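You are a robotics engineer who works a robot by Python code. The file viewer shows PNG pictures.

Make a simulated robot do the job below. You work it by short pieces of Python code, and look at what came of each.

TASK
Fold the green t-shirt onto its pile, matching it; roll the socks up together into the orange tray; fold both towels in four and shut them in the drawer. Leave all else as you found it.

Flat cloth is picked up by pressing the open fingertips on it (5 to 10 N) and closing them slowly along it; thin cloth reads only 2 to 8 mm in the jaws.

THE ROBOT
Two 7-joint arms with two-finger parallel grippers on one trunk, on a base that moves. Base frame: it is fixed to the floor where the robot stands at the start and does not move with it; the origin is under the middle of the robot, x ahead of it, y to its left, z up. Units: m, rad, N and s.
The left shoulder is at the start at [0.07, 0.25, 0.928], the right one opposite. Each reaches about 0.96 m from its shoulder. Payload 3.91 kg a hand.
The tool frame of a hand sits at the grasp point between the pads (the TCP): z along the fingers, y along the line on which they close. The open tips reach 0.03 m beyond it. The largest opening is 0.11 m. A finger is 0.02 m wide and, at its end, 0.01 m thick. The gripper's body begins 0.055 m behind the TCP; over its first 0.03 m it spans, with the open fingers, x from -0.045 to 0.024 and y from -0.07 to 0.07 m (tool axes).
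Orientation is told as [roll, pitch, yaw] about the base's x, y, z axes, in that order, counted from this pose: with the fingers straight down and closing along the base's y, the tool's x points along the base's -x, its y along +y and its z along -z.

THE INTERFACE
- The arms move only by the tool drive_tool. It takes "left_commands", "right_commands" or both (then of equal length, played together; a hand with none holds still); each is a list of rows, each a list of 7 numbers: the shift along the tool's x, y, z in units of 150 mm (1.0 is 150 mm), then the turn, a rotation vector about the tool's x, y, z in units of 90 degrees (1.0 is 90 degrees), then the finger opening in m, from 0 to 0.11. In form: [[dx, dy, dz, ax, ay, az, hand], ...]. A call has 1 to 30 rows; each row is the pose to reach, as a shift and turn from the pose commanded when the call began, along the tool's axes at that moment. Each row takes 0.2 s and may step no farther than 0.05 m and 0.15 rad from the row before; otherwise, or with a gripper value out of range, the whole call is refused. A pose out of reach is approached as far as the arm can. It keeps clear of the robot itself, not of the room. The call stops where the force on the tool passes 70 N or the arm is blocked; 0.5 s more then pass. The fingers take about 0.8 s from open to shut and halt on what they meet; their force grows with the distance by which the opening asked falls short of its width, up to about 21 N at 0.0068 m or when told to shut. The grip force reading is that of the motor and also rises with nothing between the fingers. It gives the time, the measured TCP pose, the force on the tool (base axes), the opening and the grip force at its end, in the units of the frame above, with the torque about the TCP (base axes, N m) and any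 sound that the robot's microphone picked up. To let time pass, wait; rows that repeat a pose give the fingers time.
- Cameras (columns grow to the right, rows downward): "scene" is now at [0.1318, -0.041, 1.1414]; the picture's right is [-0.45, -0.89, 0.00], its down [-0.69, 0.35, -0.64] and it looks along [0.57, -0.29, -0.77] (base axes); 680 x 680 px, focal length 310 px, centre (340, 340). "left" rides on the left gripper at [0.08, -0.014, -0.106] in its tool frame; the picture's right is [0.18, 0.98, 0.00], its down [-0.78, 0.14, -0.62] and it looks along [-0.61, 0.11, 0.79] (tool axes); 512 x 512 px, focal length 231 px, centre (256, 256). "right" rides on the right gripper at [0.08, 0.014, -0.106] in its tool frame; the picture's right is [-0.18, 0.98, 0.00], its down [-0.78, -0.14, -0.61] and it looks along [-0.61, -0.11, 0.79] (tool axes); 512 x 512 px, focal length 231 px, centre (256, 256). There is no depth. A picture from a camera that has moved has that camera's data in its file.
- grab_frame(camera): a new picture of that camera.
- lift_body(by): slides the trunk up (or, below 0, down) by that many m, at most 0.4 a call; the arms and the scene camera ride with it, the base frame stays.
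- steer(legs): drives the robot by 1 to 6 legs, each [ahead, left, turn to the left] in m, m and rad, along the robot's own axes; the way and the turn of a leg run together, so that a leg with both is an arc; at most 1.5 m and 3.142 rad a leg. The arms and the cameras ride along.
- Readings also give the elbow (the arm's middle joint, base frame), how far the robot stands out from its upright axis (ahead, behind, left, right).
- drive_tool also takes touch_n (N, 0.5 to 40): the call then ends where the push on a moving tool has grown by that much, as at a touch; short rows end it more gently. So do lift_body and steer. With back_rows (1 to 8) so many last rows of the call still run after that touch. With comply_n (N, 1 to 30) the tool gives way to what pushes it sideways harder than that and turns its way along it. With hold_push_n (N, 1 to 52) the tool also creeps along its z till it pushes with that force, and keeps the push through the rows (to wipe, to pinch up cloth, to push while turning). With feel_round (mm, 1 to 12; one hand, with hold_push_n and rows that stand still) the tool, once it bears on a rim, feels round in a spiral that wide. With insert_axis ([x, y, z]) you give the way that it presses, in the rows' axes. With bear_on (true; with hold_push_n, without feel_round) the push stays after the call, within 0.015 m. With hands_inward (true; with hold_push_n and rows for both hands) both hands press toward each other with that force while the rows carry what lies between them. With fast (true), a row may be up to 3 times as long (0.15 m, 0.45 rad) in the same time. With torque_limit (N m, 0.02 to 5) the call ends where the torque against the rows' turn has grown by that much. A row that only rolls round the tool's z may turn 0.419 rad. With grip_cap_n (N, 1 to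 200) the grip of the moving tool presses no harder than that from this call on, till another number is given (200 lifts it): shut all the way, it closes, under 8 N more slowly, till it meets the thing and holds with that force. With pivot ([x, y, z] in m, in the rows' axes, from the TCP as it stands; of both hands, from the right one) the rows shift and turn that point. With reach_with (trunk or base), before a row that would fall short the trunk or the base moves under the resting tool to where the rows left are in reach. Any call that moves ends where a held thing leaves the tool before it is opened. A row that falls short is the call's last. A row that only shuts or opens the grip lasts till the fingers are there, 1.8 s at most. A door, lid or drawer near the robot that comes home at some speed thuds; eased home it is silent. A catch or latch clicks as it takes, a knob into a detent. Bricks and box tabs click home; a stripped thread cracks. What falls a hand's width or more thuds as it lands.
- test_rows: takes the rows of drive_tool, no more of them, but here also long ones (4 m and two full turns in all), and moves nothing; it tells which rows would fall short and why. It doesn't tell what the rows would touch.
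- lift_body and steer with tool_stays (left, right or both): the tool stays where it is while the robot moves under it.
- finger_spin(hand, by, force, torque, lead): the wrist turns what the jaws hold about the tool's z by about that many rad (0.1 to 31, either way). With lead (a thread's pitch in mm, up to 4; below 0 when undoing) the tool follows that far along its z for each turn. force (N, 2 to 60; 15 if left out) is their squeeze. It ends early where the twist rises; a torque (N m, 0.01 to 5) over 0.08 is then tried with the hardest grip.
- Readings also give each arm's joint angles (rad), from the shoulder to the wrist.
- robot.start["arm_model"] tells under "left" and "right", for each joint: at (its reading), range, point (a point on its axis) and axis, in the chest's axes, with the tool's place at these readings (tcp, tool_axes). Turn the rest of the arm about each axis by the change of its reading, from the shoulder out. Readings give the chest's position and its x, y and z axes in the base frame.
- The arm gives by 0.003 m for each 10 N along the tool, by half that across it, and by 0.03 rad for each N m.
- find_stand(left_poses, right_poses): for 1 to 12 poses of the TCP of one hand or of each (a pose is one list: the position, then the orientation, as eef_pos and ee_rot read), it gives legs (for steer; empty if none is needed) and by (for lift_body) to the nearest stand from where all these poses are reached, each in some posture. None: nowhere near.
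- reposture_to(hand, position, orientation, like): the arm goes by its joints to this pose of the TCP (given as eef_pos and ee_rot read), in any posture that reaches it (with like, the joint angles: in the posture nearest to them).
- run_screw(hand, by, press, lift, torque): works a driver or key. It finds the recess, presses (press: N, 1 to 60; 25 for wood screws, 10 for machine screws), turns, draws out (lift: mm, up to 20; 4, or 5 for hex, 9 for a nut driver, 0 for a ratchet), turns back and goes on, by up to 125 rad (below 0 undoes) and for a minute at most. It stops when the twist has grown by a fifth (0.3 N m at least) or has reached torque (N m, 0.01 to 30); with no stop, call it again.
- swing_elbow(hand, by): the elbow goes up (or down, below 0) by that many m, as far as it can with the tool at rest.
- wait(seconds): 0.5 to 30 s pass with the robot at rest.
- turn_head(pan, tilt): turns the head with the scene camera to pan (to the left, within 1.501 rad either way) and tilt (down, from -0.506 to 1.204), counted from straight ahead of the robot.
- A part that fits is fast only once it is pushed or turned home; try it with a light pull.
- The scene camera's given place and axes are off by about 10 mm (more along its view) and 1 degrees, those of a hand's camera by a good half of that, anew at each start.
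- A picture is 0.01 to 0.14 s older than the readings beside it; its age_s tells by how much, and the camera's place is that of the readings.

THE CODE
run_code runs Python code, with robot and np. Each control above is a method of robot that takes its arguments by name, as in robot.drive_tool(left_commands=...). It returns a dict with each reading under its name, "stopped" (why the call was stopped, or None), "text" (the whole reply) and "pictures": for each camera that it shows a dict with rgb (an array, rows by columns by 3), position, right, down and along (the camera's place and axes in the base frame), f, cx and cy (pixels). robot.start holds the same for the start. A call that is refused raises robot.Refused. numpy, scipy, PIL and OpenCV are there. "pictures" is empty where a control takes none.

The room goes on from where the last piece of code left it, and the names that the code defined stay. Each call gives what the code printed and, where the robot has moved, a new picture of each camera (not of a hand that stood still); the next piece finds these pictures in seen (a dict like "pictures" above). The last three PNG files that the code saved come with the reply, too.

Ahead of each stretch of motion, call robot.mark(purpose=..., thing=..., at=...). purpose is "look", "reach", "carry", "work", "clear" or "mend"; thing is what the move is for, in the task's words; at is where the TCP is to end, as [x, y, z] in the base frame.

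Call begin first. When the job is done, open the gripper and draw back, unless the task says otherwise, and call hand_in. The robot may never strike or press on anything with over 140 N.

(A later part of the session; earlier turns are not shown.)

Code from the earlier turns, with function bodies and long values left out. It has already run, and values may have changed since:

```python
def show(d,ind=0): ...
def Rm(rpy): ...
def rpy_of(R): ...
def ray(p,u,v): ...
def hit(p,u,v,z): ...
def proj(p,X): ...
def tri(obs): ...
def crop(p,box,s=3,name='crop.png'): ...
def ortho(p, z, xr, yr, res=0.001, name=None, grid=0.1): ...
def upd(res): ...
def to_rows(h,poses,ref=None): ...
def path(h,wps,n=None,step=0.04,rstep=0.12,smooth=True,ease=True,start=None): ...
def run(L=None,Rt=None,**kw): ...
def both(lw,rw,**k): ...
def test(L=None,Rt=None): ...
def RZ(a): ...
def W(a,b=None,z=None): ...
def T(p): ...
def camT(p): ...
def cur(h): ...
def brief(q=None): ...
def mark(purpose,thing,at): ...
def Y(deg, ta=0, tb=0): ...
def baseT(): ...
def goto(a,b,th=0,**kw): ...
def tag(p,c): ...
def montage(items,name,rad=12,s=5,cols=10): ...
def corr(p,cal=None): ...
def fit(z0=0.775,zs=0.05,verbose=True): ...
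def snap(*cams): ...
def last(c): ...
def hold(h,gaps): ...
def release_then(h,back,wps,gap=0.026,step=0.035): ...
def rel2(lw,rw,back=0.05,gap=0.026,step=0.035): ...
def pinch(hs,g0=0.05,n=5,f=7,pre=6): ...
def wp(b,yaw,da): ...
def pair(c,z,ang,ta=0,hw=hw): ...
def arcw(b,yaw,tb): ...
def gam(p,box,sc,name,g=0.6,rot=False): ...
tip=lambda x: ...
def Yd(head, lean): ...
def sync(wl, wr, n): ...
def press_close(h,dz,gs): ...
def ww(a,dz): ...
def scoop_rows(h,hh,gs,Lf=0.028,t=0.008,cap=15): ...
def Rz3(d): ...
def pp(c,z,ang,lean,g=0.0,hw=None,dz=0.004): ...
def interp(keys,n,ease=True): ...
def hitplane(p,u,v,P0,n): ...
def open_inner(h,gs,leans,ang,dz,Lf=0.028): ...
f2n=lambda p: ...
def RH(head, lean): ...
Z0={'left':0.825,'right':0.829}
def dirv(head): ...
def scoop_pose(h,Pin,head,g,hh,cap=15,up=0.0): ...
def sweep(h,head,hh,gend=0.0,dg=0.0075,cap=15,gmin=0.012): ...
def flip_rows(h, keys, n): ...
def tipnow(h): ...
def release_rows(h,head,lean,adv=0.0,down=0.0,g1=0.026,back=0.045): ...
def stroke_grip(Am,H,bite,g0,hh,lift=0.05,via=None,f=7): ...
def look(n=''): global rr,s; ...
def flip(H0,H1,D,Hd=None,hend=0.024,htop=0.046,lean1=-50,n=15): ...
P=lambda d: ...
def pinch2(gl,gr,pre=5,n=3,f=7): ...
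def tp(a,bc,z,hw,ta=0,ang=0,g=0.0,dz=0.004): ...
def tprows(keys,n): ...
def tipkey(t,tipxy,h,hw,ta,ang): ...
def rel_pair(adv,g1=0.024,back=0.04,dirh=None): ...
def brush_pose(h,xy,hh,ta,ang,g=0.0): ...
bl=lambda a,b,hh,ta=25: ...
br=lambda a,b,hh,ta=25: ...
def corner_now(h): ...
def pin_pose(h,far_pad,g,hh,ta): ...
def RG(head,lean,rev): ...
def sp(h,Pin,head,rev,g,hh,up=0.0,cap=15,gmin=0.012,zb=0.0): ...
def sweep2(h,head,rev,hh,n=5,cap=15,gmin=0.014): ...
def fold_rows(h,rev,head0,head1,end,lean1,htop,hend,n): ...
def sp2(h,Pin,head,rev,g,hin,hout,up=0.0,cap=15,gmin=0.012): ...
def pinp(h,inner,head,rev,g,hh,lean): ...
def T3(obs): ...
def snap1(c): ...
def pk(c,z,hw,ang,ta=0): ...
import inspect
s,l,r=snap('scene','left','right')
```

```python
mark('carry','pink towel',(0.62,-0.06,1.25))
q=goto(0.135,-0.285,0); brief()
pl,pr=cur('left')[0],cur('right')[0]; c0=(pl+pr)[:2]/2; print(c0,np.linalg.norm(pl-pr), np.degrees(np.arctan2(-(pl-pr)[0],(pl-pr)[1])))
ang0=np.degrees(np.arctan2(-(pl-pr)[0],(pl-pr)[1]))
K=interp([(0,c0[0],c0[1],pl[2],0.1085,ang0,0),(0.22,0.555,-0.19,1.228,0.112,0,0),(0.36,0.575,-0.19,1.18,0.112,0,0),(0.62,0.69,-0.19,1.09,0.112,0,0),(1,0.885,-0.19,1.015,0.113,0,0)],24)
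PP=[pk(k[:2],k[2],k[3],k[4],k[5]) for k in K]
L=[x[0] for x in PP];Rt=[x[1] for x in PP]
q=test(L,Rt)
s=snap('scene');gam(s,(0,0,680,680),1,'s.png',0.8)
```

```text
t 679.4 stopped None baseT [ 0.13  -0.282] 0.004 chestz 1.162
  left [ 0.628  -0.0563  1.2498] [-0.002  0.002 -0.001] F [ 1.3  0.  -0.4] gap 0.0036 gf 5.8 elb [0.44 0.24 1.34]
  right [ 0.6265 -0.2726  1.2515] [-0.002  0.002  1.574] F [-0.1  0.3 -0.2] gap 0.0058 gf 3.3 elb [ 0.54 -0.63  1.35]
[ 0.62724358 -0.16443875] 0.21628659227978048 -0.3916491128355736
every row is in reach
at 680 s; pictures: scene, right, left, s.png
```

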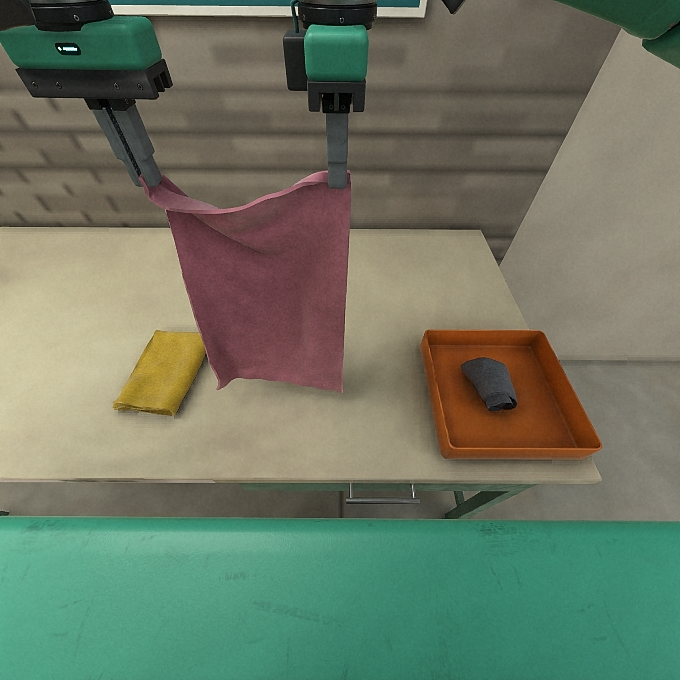

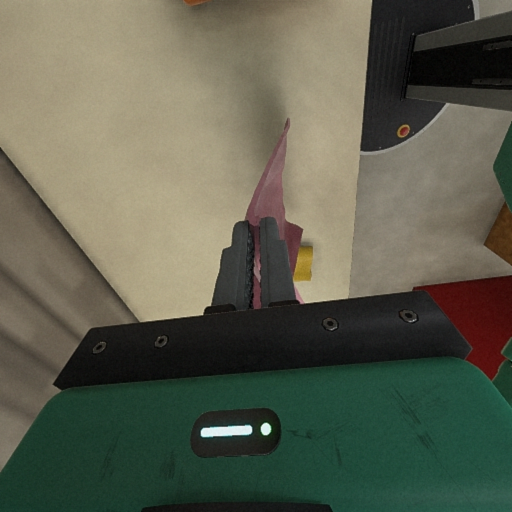

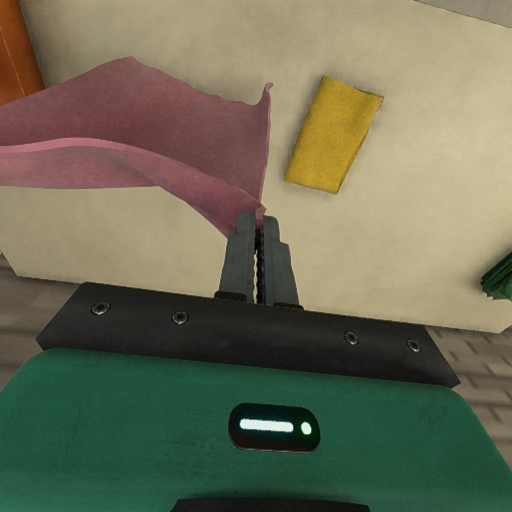

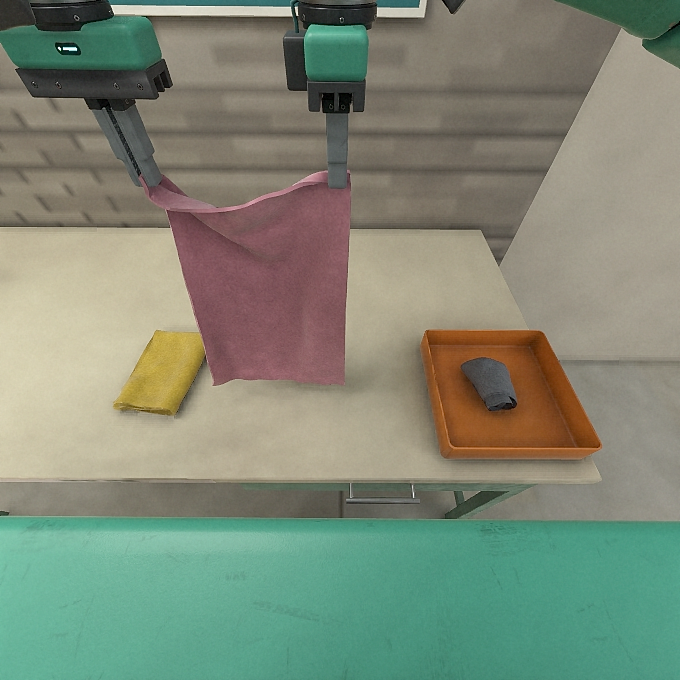

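```python
K=interp([(0,c0[0],c0[1],pl[2],0.1085,ang0,0),(0.24,0.555,-0.19,1.24,0.112,0,0),(0.42,0.60,-0.19,1.185,0.112,0,0),(0.66,0.71,-0.19,1.10,0.113,0,0),(1,0.885,-0.19,1.02,0.113,0,0)],24)
PP=[pk(k[:2],k[2],k[3],k[4],k[5]) for k in K]
L=[x[0] for x in PP];Rt=[x[1] for x in PP]
q=test(L,Rt); assert 'every row' in q['text']
mark('work','pink towel',(0.885,-0.077,1.02))
q=run(L,Rt); brief()
s,l,r=snap('scene','left','right')
ortho(s,0.802,(0.45,1.0),(-0.42,0.08),0.0007,'o.png',0.05)
gam(s,(120,160,440,460),3,'s.png',0.7)
```

```text
every row is in reach
t 689.0 stopped None baseT [ 0.13  -0.282] 0.004 chestz 1.1618
  left [ 0.8851 -0.0765  1.0201] [ 0.004  0.002 -0.003] F [ 1.2 -0.1  0.1] gap 0.0036 gf 5.3 elb [0.57 0.12 1.23]
  right [ 0.8852 -0.3022  1.0245] [-0.     0.002  1.575] F [-0.2  0.9  0.2] gap 0.0058 gf 4.3 elb [ 0.6  -0.55  1.21]
  >> left joints allow a turn about the tool's z of: [3.491, -2.443]
  >> right joints allow a turn about the tool's z of: [3.84, -2.094]
at 689 s; pictures: scene, right, left, o.png, s.png
```

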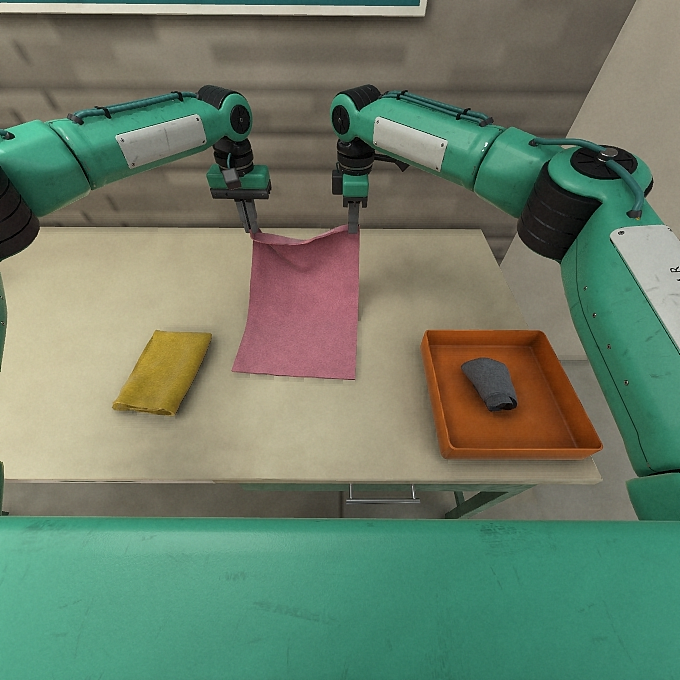

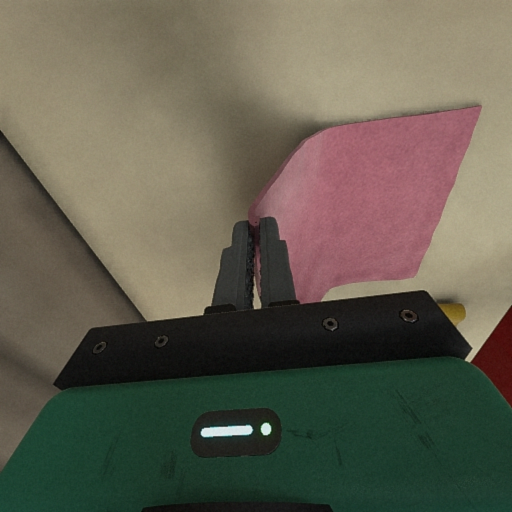

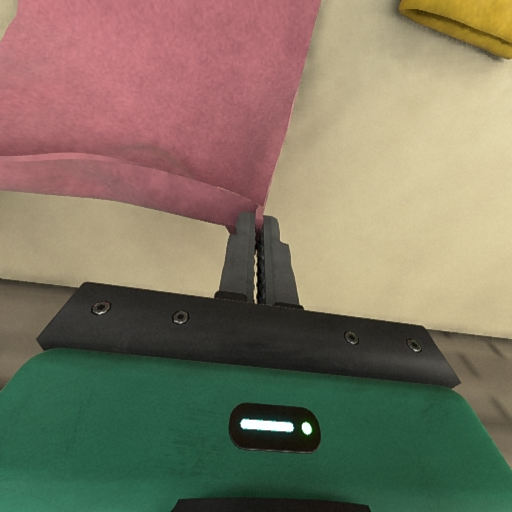

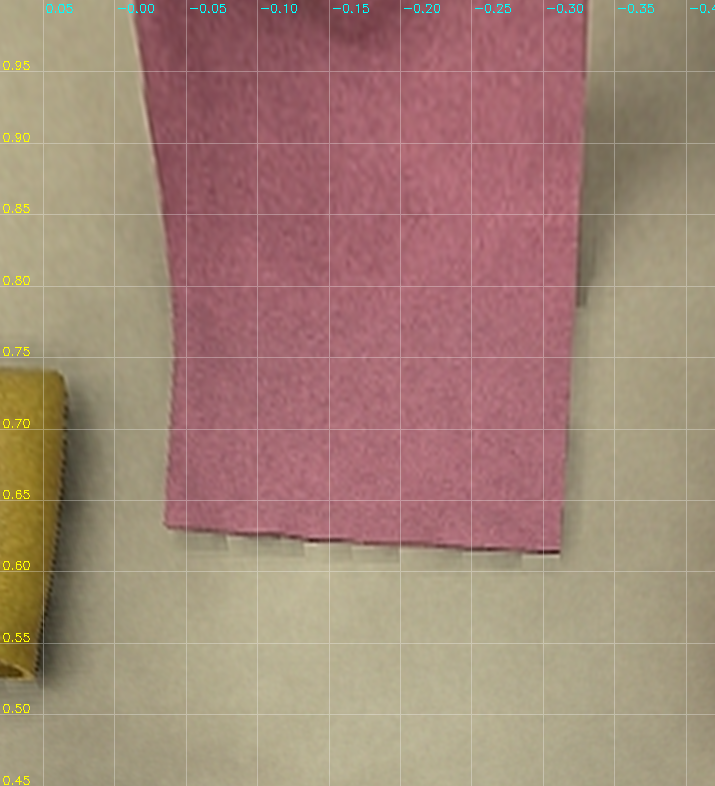

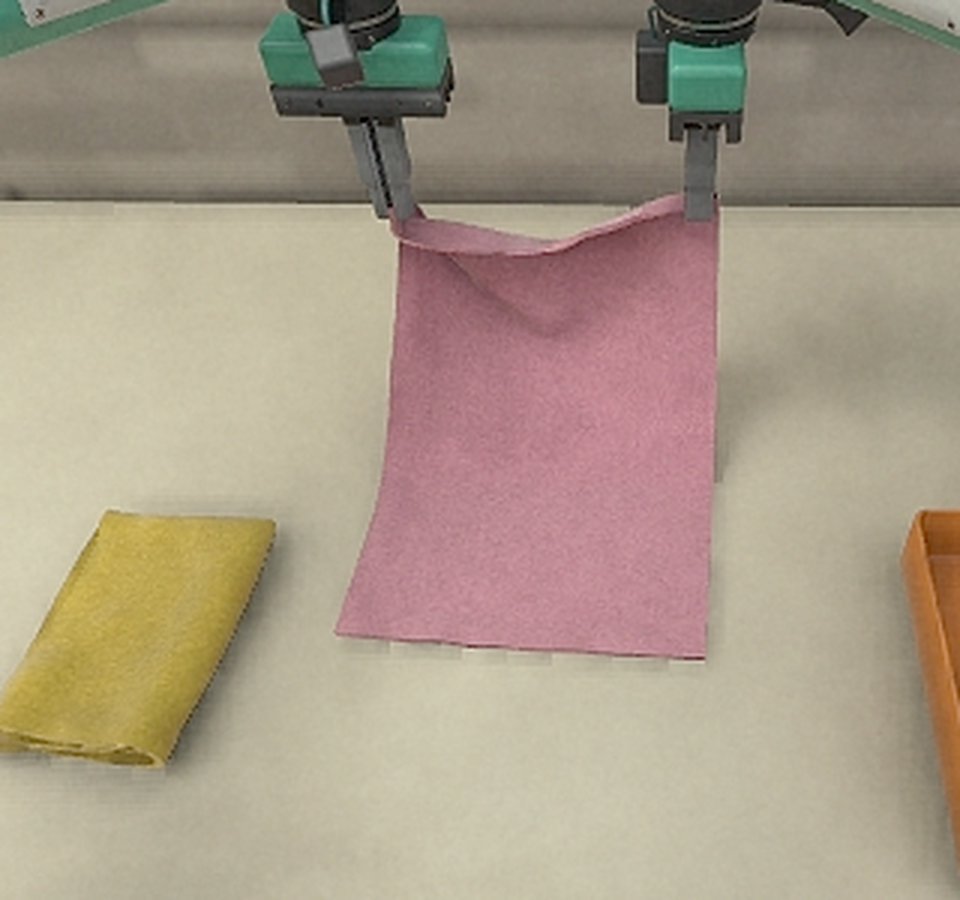

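```python
print(hit(r,481,105,0.803),hit(r,417,275,0.803),hit(s,232,372,0.803),hit(s,355.5,379,0.803))
print(tri([(r,481,105),(s,355.5,379)]),tri([(r,417,275),(s,232,372)]))
gam(s,(230,190,380,290),7,'s.png',0.7);gam(l,(0,100,330,280),3,'l.png',0.7);gam(r,(200,170,320,320),6,'r.png',0.5)
```

```text
[ 0.61703256 -0.31347078  0.803     ] [ 0.62501838 -0.04042049  0.803     ] [ 0.62917031 -0.03720891  0.803     ] [ 0.61460066 -0.31263435  0.803     ]
(array([ 0.61563088, -0.31290398,  0.80118915]), [array([-0.1,  0.2]), array([0.1, 0. ])]) (array([ 0.62651966, -0.04000291,  0.80508558]), [array([-0.3,  1. ]), array([0.7, 0.5])])
at 689 s; pictures: s.png, l.png, r.png
```

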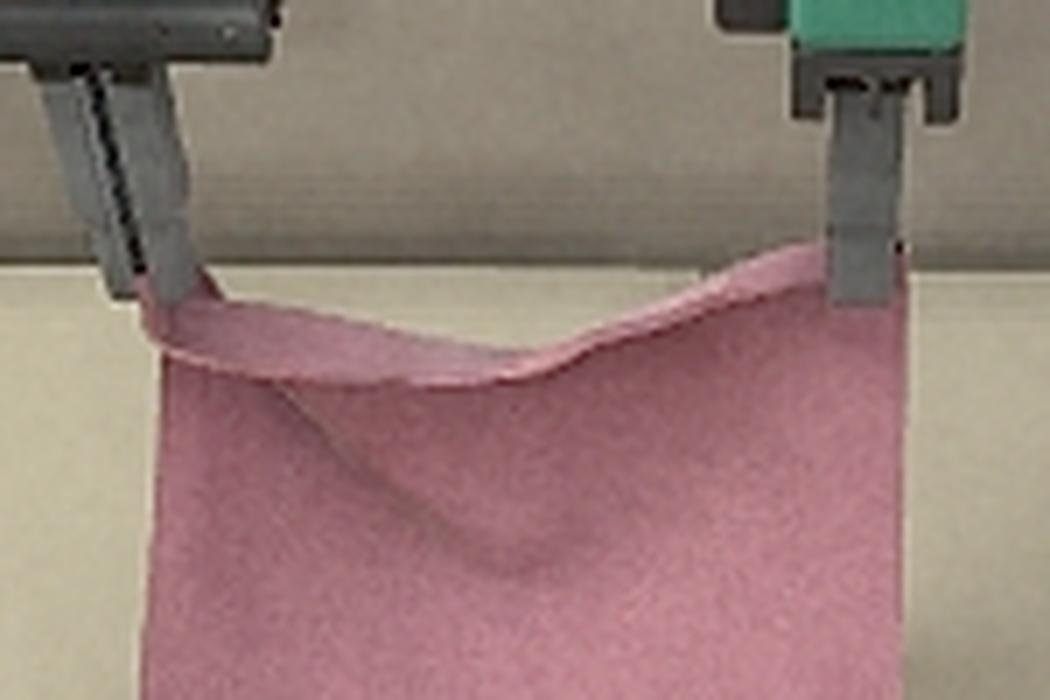

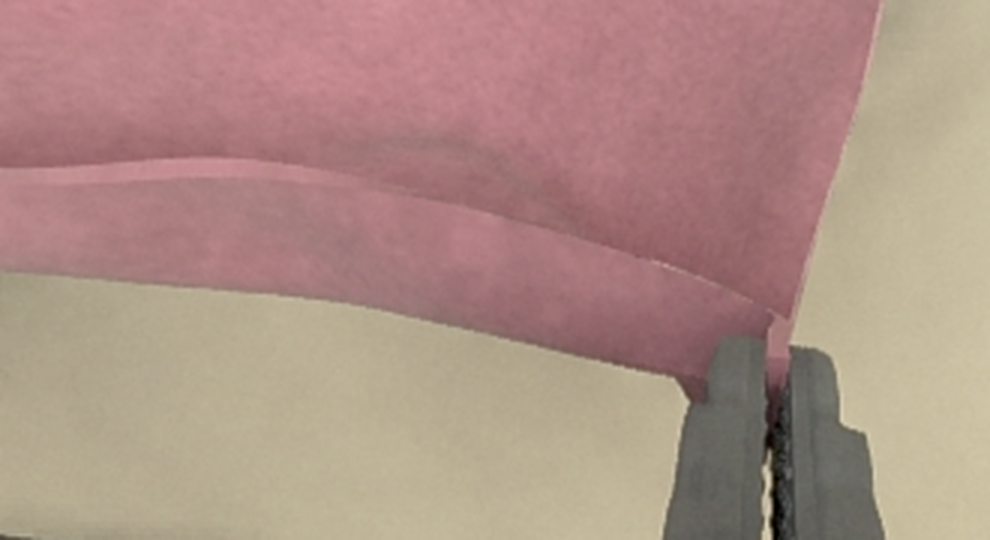

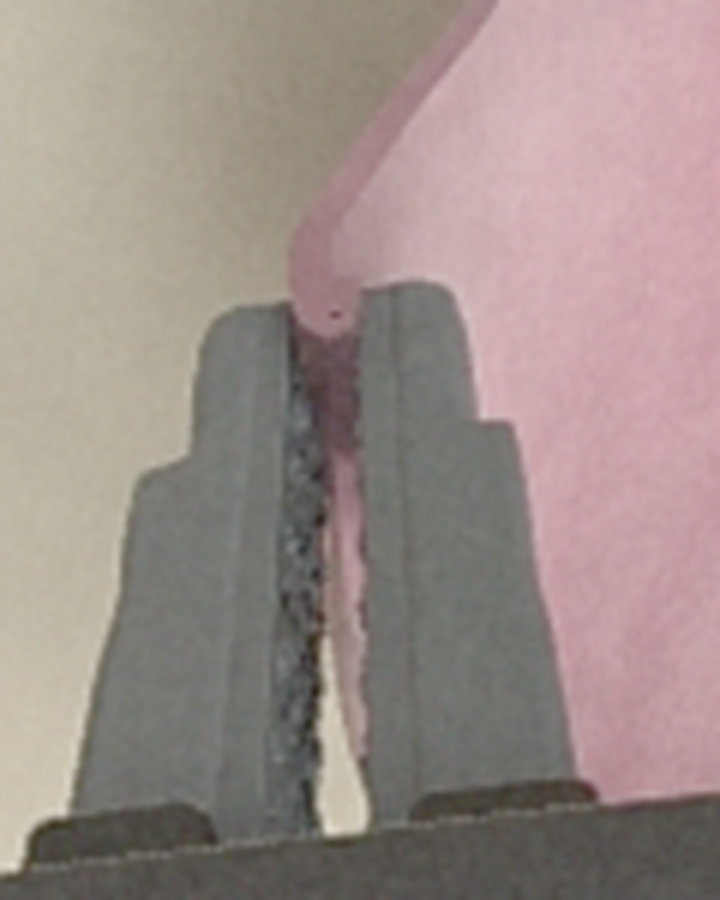

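```python
def pk2(a,bc,h,hw,da=0.0):
    return (np.array([a+da,bc+hw,Z0['left']+h]),Y(0),0.0),(np.array([a-da,bc-hw,Z0['right']+h]),Y(90),0.0)
K=interp([(0,0.885,-0.1895,0.195,0.113),(0.22,0.845,-0.187,0.163,0.116),(0.48,0.78,-0.184,0.152,0.118),(0.75,0.715,-0.18,0.112,0.1195),(1,0.668,-0.1775,0.055,0.1205)],16)
PP=[pk2(*k) for k in K]
L=[x[0] for x in PP];Rt=[x[1] for x in PP]
q=test(L,Rt); assert 'every row' in q['text']
mark('work','pink towel',(0.64,-0.053,0.835))
q=run(L,Rt); brief()
s,l,r=snap('scene','left','right')
ortho(s,0.803,(0.5,0.95),(-0.40,0.05),0.0006,'o.png',0.05)
gam(s,(190,240,400,420),5,'s.png',0.7)
```

```text
every row is in reach
t 693.0 stopped None baseT [ 0.13  -0.282] 0.004 chestz 1.1634
  left [ 0.6684 -0.058   0.879 ] [-0.007  0.003  0.003] F [ 0.9 -0.6  0. ] gap 0.0036 gf 6.0 elb [0.49 0.25 1.19]
  right [ 0.6682 -0.2968  0.8831] [ 0.    -0.005  1.568] F [-0.4  0.9  0.7] gap 0.0058 gf 3.9 elb [ 0.59 -0.65  1.16]
  >> left joints allow a turn about the tool's z of: [4.014, -1.92]
  >> right joints allow a turn about the tool's z of: [3.142, -2.793]
at 693 s; pictures: scene, right, left, o.png, s.png
```

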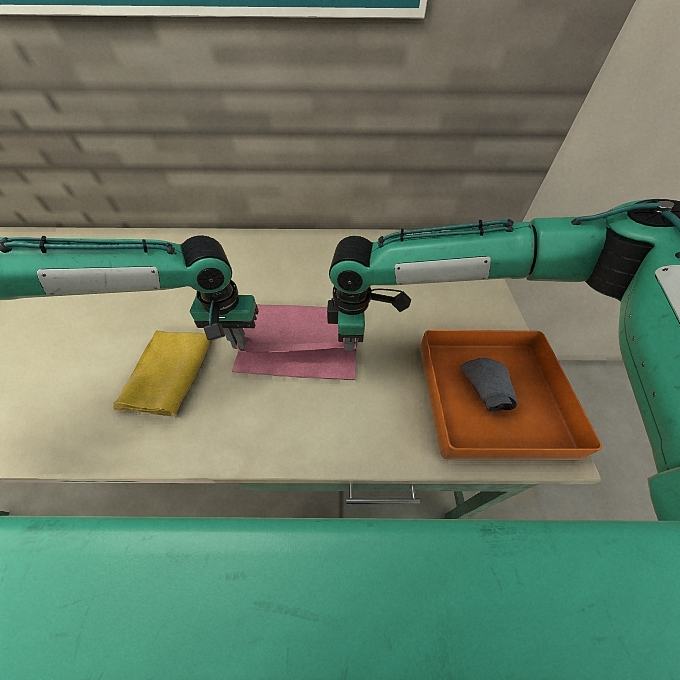

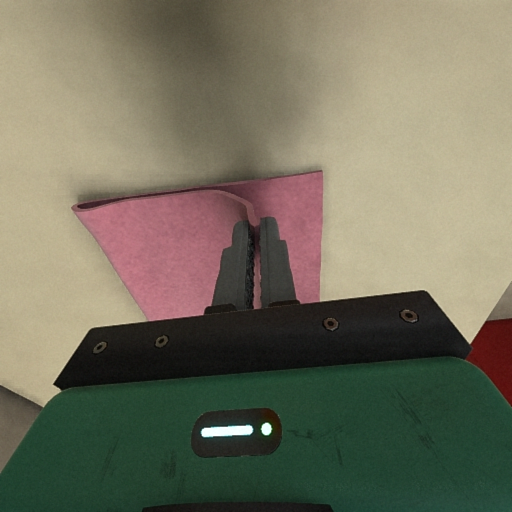

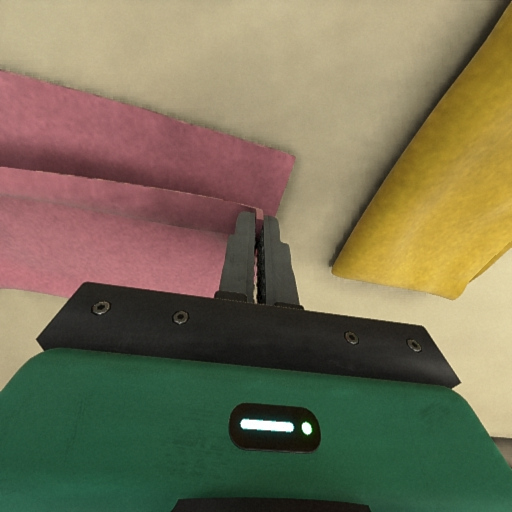

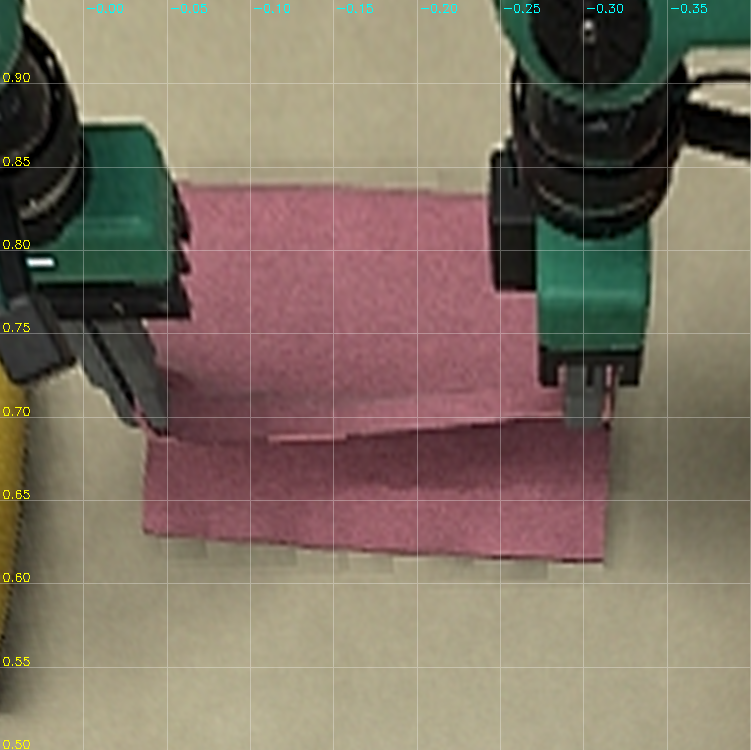

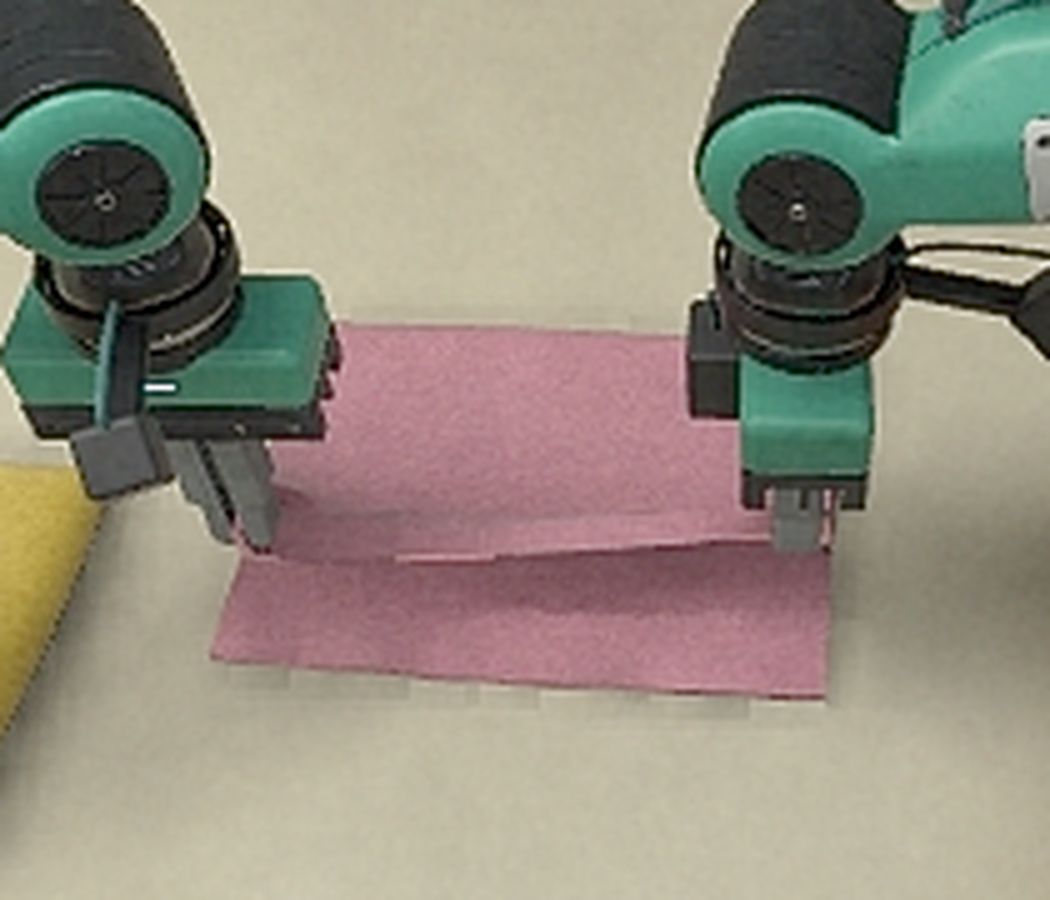

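```python
print('NL',hit(l,295.5,156,0.803),'NR',hit(r,323,171,0.803),'crease R',hit(r,72,208,0.806))
print('top edge R', [hit(r,u,v,0.807) for u,v in ((130,197),(160,193))])
gam(l,(180,130,330,280),6,'l.png',0.6);gam(r,(50,140,350,280),4,'r.png',0.6)
```

```text
NL [ 0.63071023 -0.03386735  0.803     ] NR [ 0.61414612 -0.31327112  0.803     ] crease R [ 0.82489755 -0.32160537  0.806     ]
top edge R [array([ 0.77068932, -0.32211214,  0.807     ]), array([ 0.74503226, -0.32086418,  0.807     ])]
at 693 s; pictures: l.png, r.png
```

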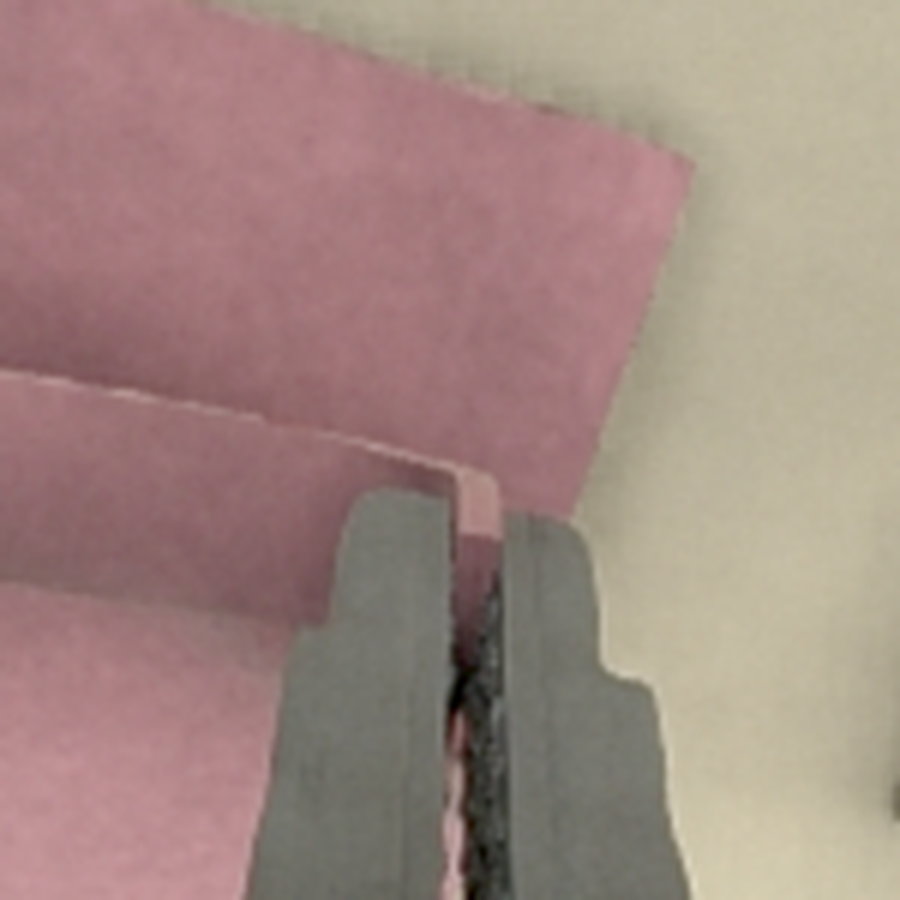

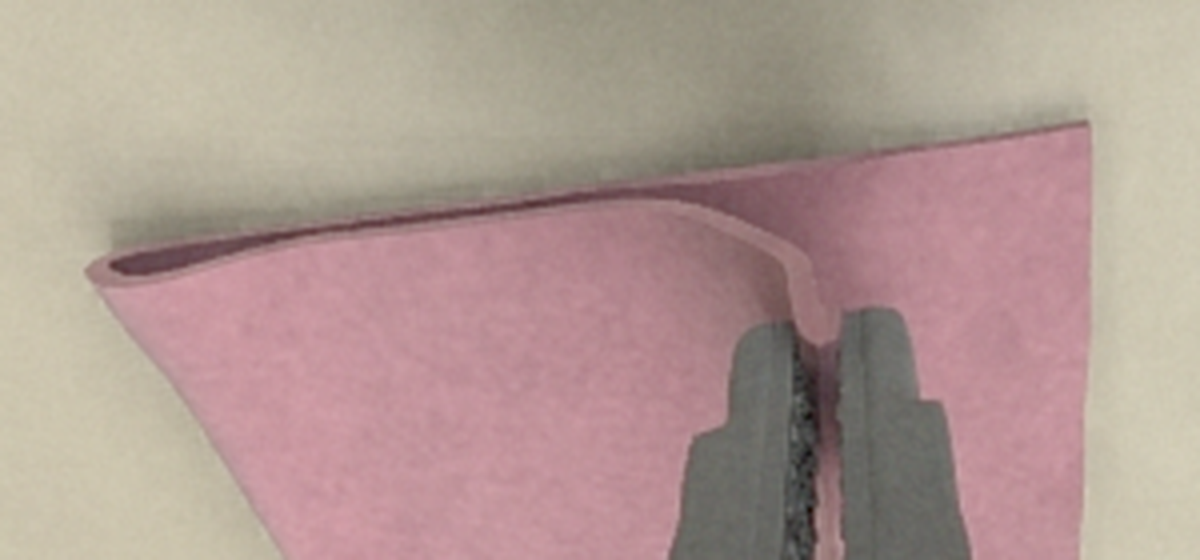

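```python
K=interp([(0,0.668,-0.1775,0.055,0.1205),(0.55,0.652,-0.1765,0.028,0.121),(1,0.6445,-0.176,0.009,0.1215)],6)
PP=[pk2(*k) for k in K]
L=[x[0] for x in PP];Rt=[x[1] for x in PP]
q=run(L,Rt); brief()
l,r=snap('left','right')
gam(l,(130,130,380,330),4,'l0.png',0.6);gam(r,(30,140,350,300),3,'r0.png',0.6)
pl,Rl,_=cur('left');pr,Rr,_=cur('right')
mark('clear','pink towel',pl+[0,0.02,0.06])
L=[(pl+[0,0.007,0],Rl,0.014),(pl+[0,0.015,0],Rl,0.026),(pl+[0,0.018,0],Rl,0.03),(pl+[0,0.02,0.008],Rl,0.03),(pl+[0,0.02,0.035],Rl,0.04),(pl+[0,0.02,0.06],Rl,0.05)]
Rt=[(pr+[-0.005,0,0],Rr,0.016),(pr+[-0.012,0,0],Rr,0.03),(pr+[-0.015,0,0],Rr,0.034),(pr+[-0.016,0,0.008],Rr,0.034),(pr+[-0.016,0,0.035],Rr,0.04),(pr+[-0.016,0,0.06],Rr,0.05)]
q=run(L,Rt); brief()
s,l,r=snap('scene','left','right')
ortho(s,0.806,(0.5,0.95),(-0.40,0.05),0.0006,'o.png',0.05)
```

```text
t 694.7 stopped None baseT [ 0.13  -0.282] 0.004 chestz 1.1635
  left [ 0.645  -0.0553  0.8351] [ 0.003 -0.007  0.001] F [ 1.8 -1.3  2.6] gap 0.004 gf 6.5 elb [0.48 0.25 1.16]
  right [ 0.6442 -0.2975  0.8388] [0.    0.002 1.569] F [0.3 1.8 1.4] gap 0.0058 gf 4.0 elb [ 0.59 -0.65  1.14]
  >> left joints allow a turn about the tool's z of: [4.189, -1.745]
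  >> right joints allow a turn about the tool's z of: [3.142, -2.793]
t 696.3 stopped None baseT [ 0.13  -0.282] 0.004 chestz 1.162
  left [ 0.6447 -0.0346  0.894 ] [ 0.003 -0.005  0.002] F [ 1.3 -0.3 -0.3] gap 0.05 gf 0.0 elb [0.46 0.27 1.19]
  right [ 0.6283 -0.2979  0.8987] [0.002 0.005 1.569] F [-0.   0.4  0.2] gap 0.0504 gf 0.0 elb [ 0.58 -0.66  1.17]
  >> left joints allow a turn about the tool's z of: [4.014, -1.92]
  >> right joints allow a turn about the tool's z of: [2.967, -2.793]
at 696 s; pictures: scene, right, left, l0.png, r0.png, o.png
```

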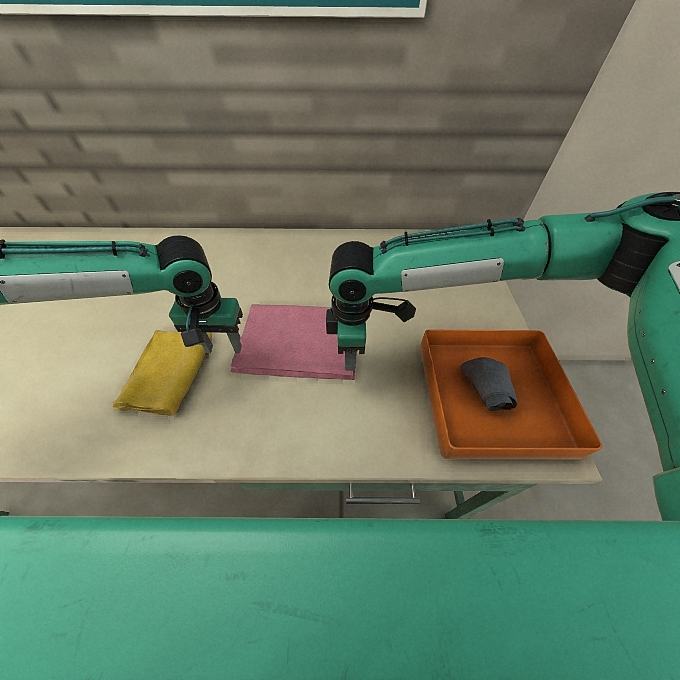

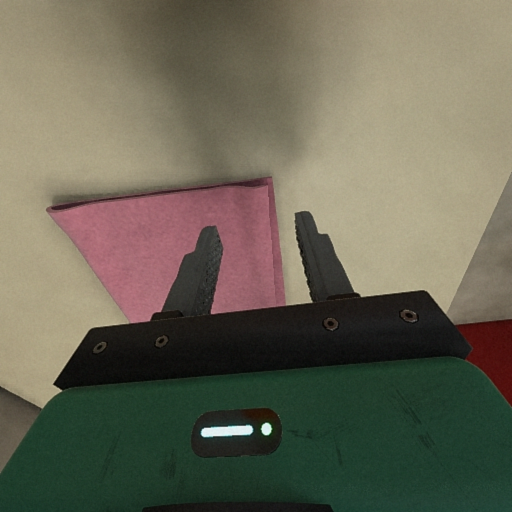

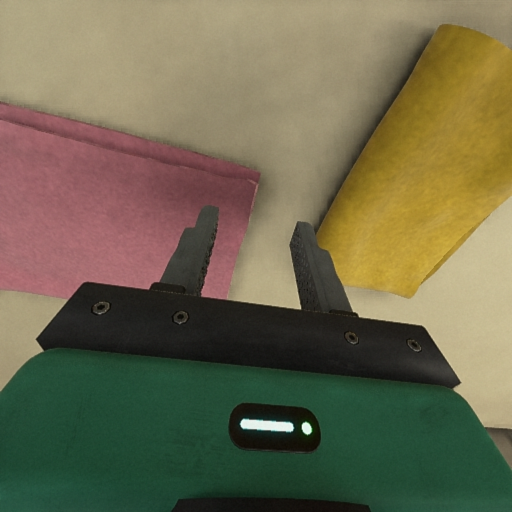

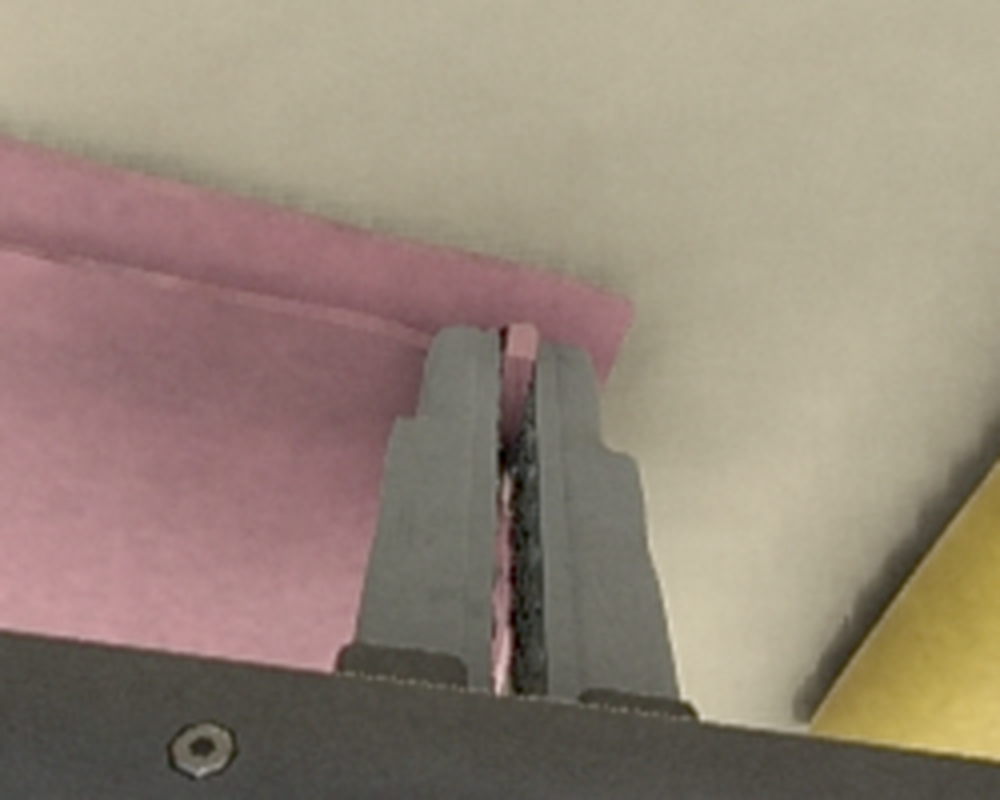

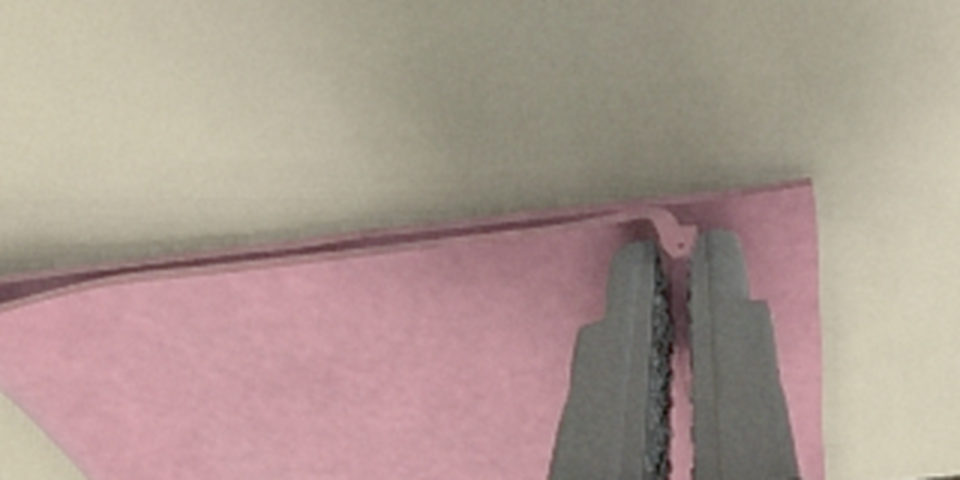

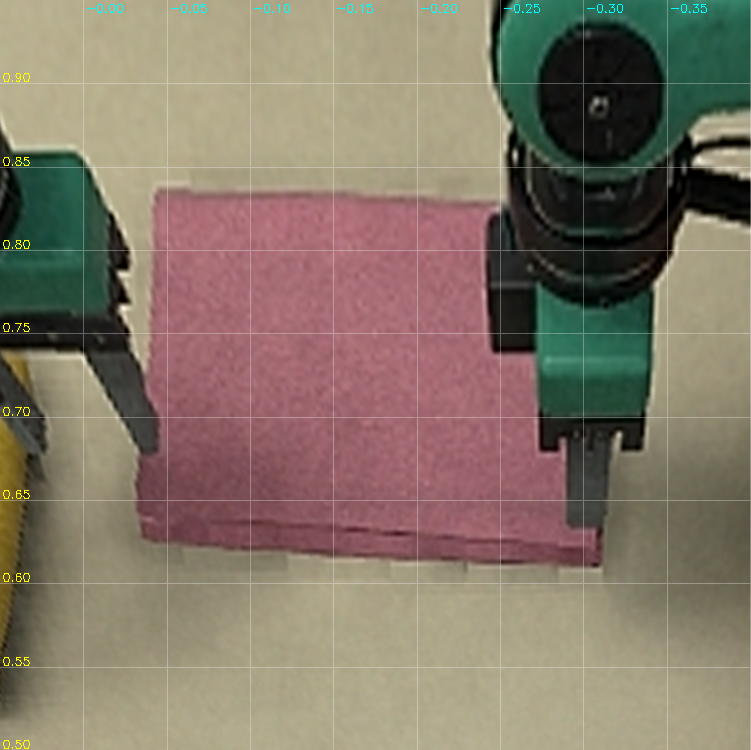

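```python
print('NL',hit(l,260,172,0.803),'NLtop',hit(l,255,182,0.807),'NR',hit(r,272,177,0.803),'FR',hit(r,47,210,0.807))
HEAD=-92.6; e_in=dirv(HEAD)[:2]; e_al=dirv(HEAD+90)[:2]
NL=np.array([0.627,-0.033])
PinL=NL+0.022*e_al+0.025*e_in; PinR=NL+0.187*e_al+0.025*e_in+[0,-0.003]
print(PinL,PinR)
mark('reach','pink towel',(0.81,-0.045,0.84))
q=goto(0.17,-0.21,0); brief()
aL=sp('left',PinL,HEAD,True,0.05,0.0065,up=0.03); aR=sp('right',PinR,HEAD,False,0.05,0.0065,up=0.03)
print(aL[0],aR[0])
L,Rt=sync([(aL[0]+[0,0.01,0.03],aL[1],0.05),(aL[0]+[0,0,0.015],aL[1],0.05),aL],[(np.array([0.79,-0.2,0.905]),Y(130),0.05),(aR[0]+[0,-0.02,0.025],aR[1],0.05),aR],16)
q=test(L,Rt); assert 'every row' in q['text']
q=run(L,Rt); brief()
s,l,r=snap('scene','left','right')
```

```text
NL [ 0.62920065 -0.0322088   0.803     ] NLtop [ 0.63697784 -0.03503848  0.807     ] NR [ 0.61431903 -0.31203007  0.803     ] FR [ 0.8234252  -0.32084921  0.807     ]
[ 0.64784328 -0.05897225] [ 0.81267342 -0.06945714]
t 697.9 stopped None baseT [ 0.171 -0.21 ] 0.0 chestz 1.1621
  left [0.684  0.0353 0.8946] [ 0.004 -0.005 -0.001] F [ 0.8 -0.2  0.1] gap 0.05 gf 0.0 elb [0.5  0.34 1.19]
  right [ 0.6667 -0.228   0.8994] [0.    0.003 1.565] F [-0.2  0.9  0.2] gap 0.0504 gf 0.0 elb [ 0.62 -0.59  1.17]
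[ 0.64911255 -0.03102061  0.85852189] [ 0.8139427  -0.04150551  0.86252189]
every row is in reach
t 701.8 stopped None baseT [ 0.171 -0.21 ] 0.0 chestz 1.1626
  left [ 0.6497 -0.0305  0.8578] [-0.11   0.005 -0.05 ] F [0.8 0.  0.2] gap 0.05 gf 0.1 elb [0.53 0.32 1.17]
  right [ 0.8148 -0.0408  0.8623] [ 0.117 -0.004  3.099] F [-0.4 -0.   0.5] gap 0.0504 gf 0.0 elb [ 0.62 -0.33  1.13]
  >> left joints allow a turn about the tool's z of: [4.189, -1.745]
  >> right joints allow a turn about the tool's z of: [5.061, -0.873]
at 702 s; pictures: scene, right, left
```

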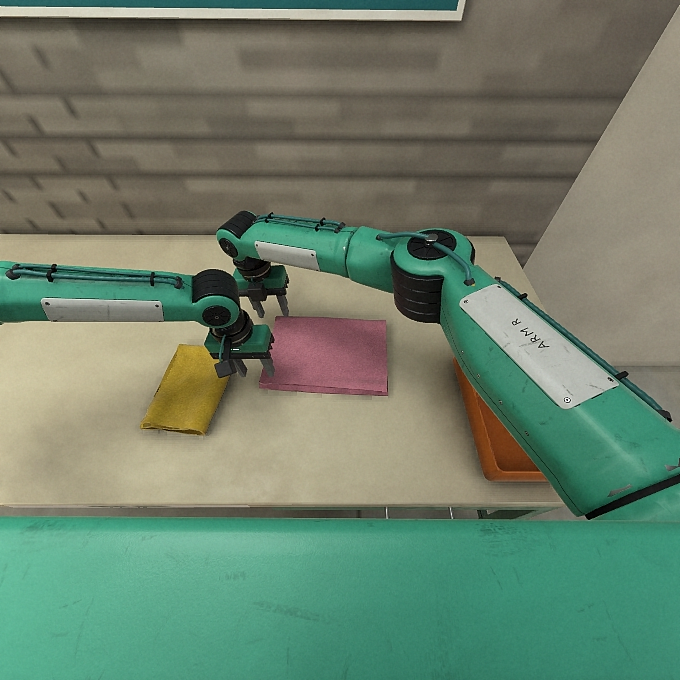

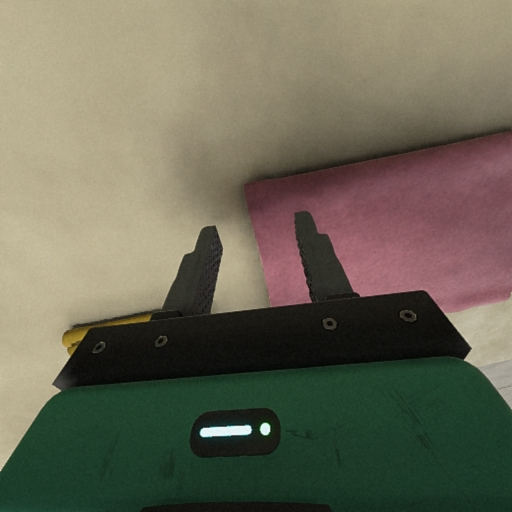

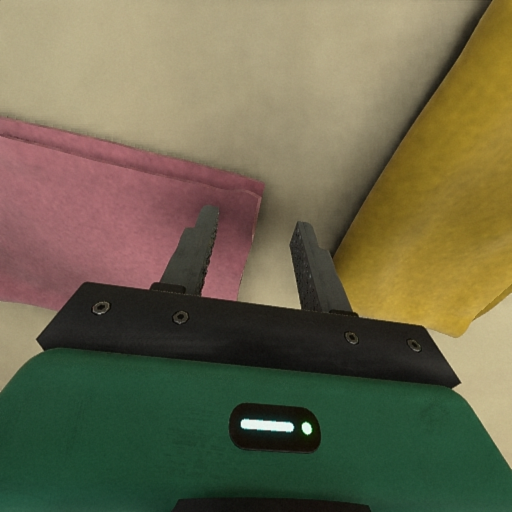

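```python
print('NL',hit(l,264,183,0.803),hit(l,258,195,0.807),hit(l,240,290,0.806),'FL',hit(r,245,185,0.808),hit(r,270,300,0.807))
print('yellow edge',hit(l,340,245,0.81),hit(l,480,15,0.81))
print(PinL,PinR)
```

```text
NL [ 0.62904319 -0.03193814  0.803     ] [ 0.63700502 -0.03472393  0.807     ] [ 0.73720295 -0.0382955   0.806     ] FL [ 0.83934029 -0.04286353  0.808     ] [ 0.71666301 -0.03776701  0.807     ]
yellow edge [0.66435427 0.03462777 0.81      ] [0.53535972 0.05100797 0.81      ]
[ 0.64784328 -0.05897225] [ 0.81267342 -0.06945714]
at 702 s; pictures: none, as the robot has not moved
```

```python
PinR=np.array([0.8155,-0.0675]);PinL=np.array([0.650,-0.059])
bL=sp('left',PinL,HEAD,True,0.05,0.0065,up=0.003); bR=sp('right',PinR,HEAD,False,0.05,0.0065,up=0.003)
L,Rt=sync([bL],[bR],4)
q=run(L,Rt); 
q=run(hold('left',[0.05]*4),hold('right',[0.05]*4),hold_push_n=6); brief()
q=run(sweep2('left',HEAD,True,0.0065),sweep2('right',HEAD,False,0.0065),hold_push_n=6); brief()
s,l,r=snap('scene','left','right')
gam(l,(130,130,380,330),4,'l0.png',0.6);gam(r,(130,130,380,330),4,'r0.png',0.6)
```

```text
t 704.1 stopped None baseT [ 0.171 -0.21 ] 0.0 chestz 1.1627
  left [ 0.6515 -0.0317  0.8297] [-0.117 -0.003 -0.041] F [0.5 1.2 5.2] gap 0.05 gf 0.7 elb [0.53 0.32 1.15]
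  right [ 0.8166 -0.0396  0.832 ] [0.11  0.004 3.099] F [-0.3  0.6  3. ] gap 0.0504 gf 0.4 elb [ 0.61 -0.32  1.11]
  >> left joints allow a turn about the tool's z of: [4.189, -1.745]
  >> right joints allow a turn about the tool's z of: [5.061, -0.873]
t 710.5 stopped None baseT [ 0.171 -0.21 ] 0.0 chestz 1.1627
  left [ 0.6516 -0.0465  0.8307] [-0.26  -0.005 -0.046] F [2.1 0.2 6.3] gap 0.005 gf 20.4 elb [0.52 0.33 1.14]
  right [ 0.8161 -0.0543  0.8323] [ 2.620e-01 -2.000e-03  3.089e+00] F [-1.5 -0.6  6. ] gap 0.0079 gf 8.2 elb [ 0.6 -0.3  1.1]
  >> left joints allow a turn about the tool's z of: [4.014, -1.745]
  >> right joints allow a turn about the tool's z of: [5.061, -0.873]
at 711 s; pictures: scene, right, left, l0.png, r0.png
```

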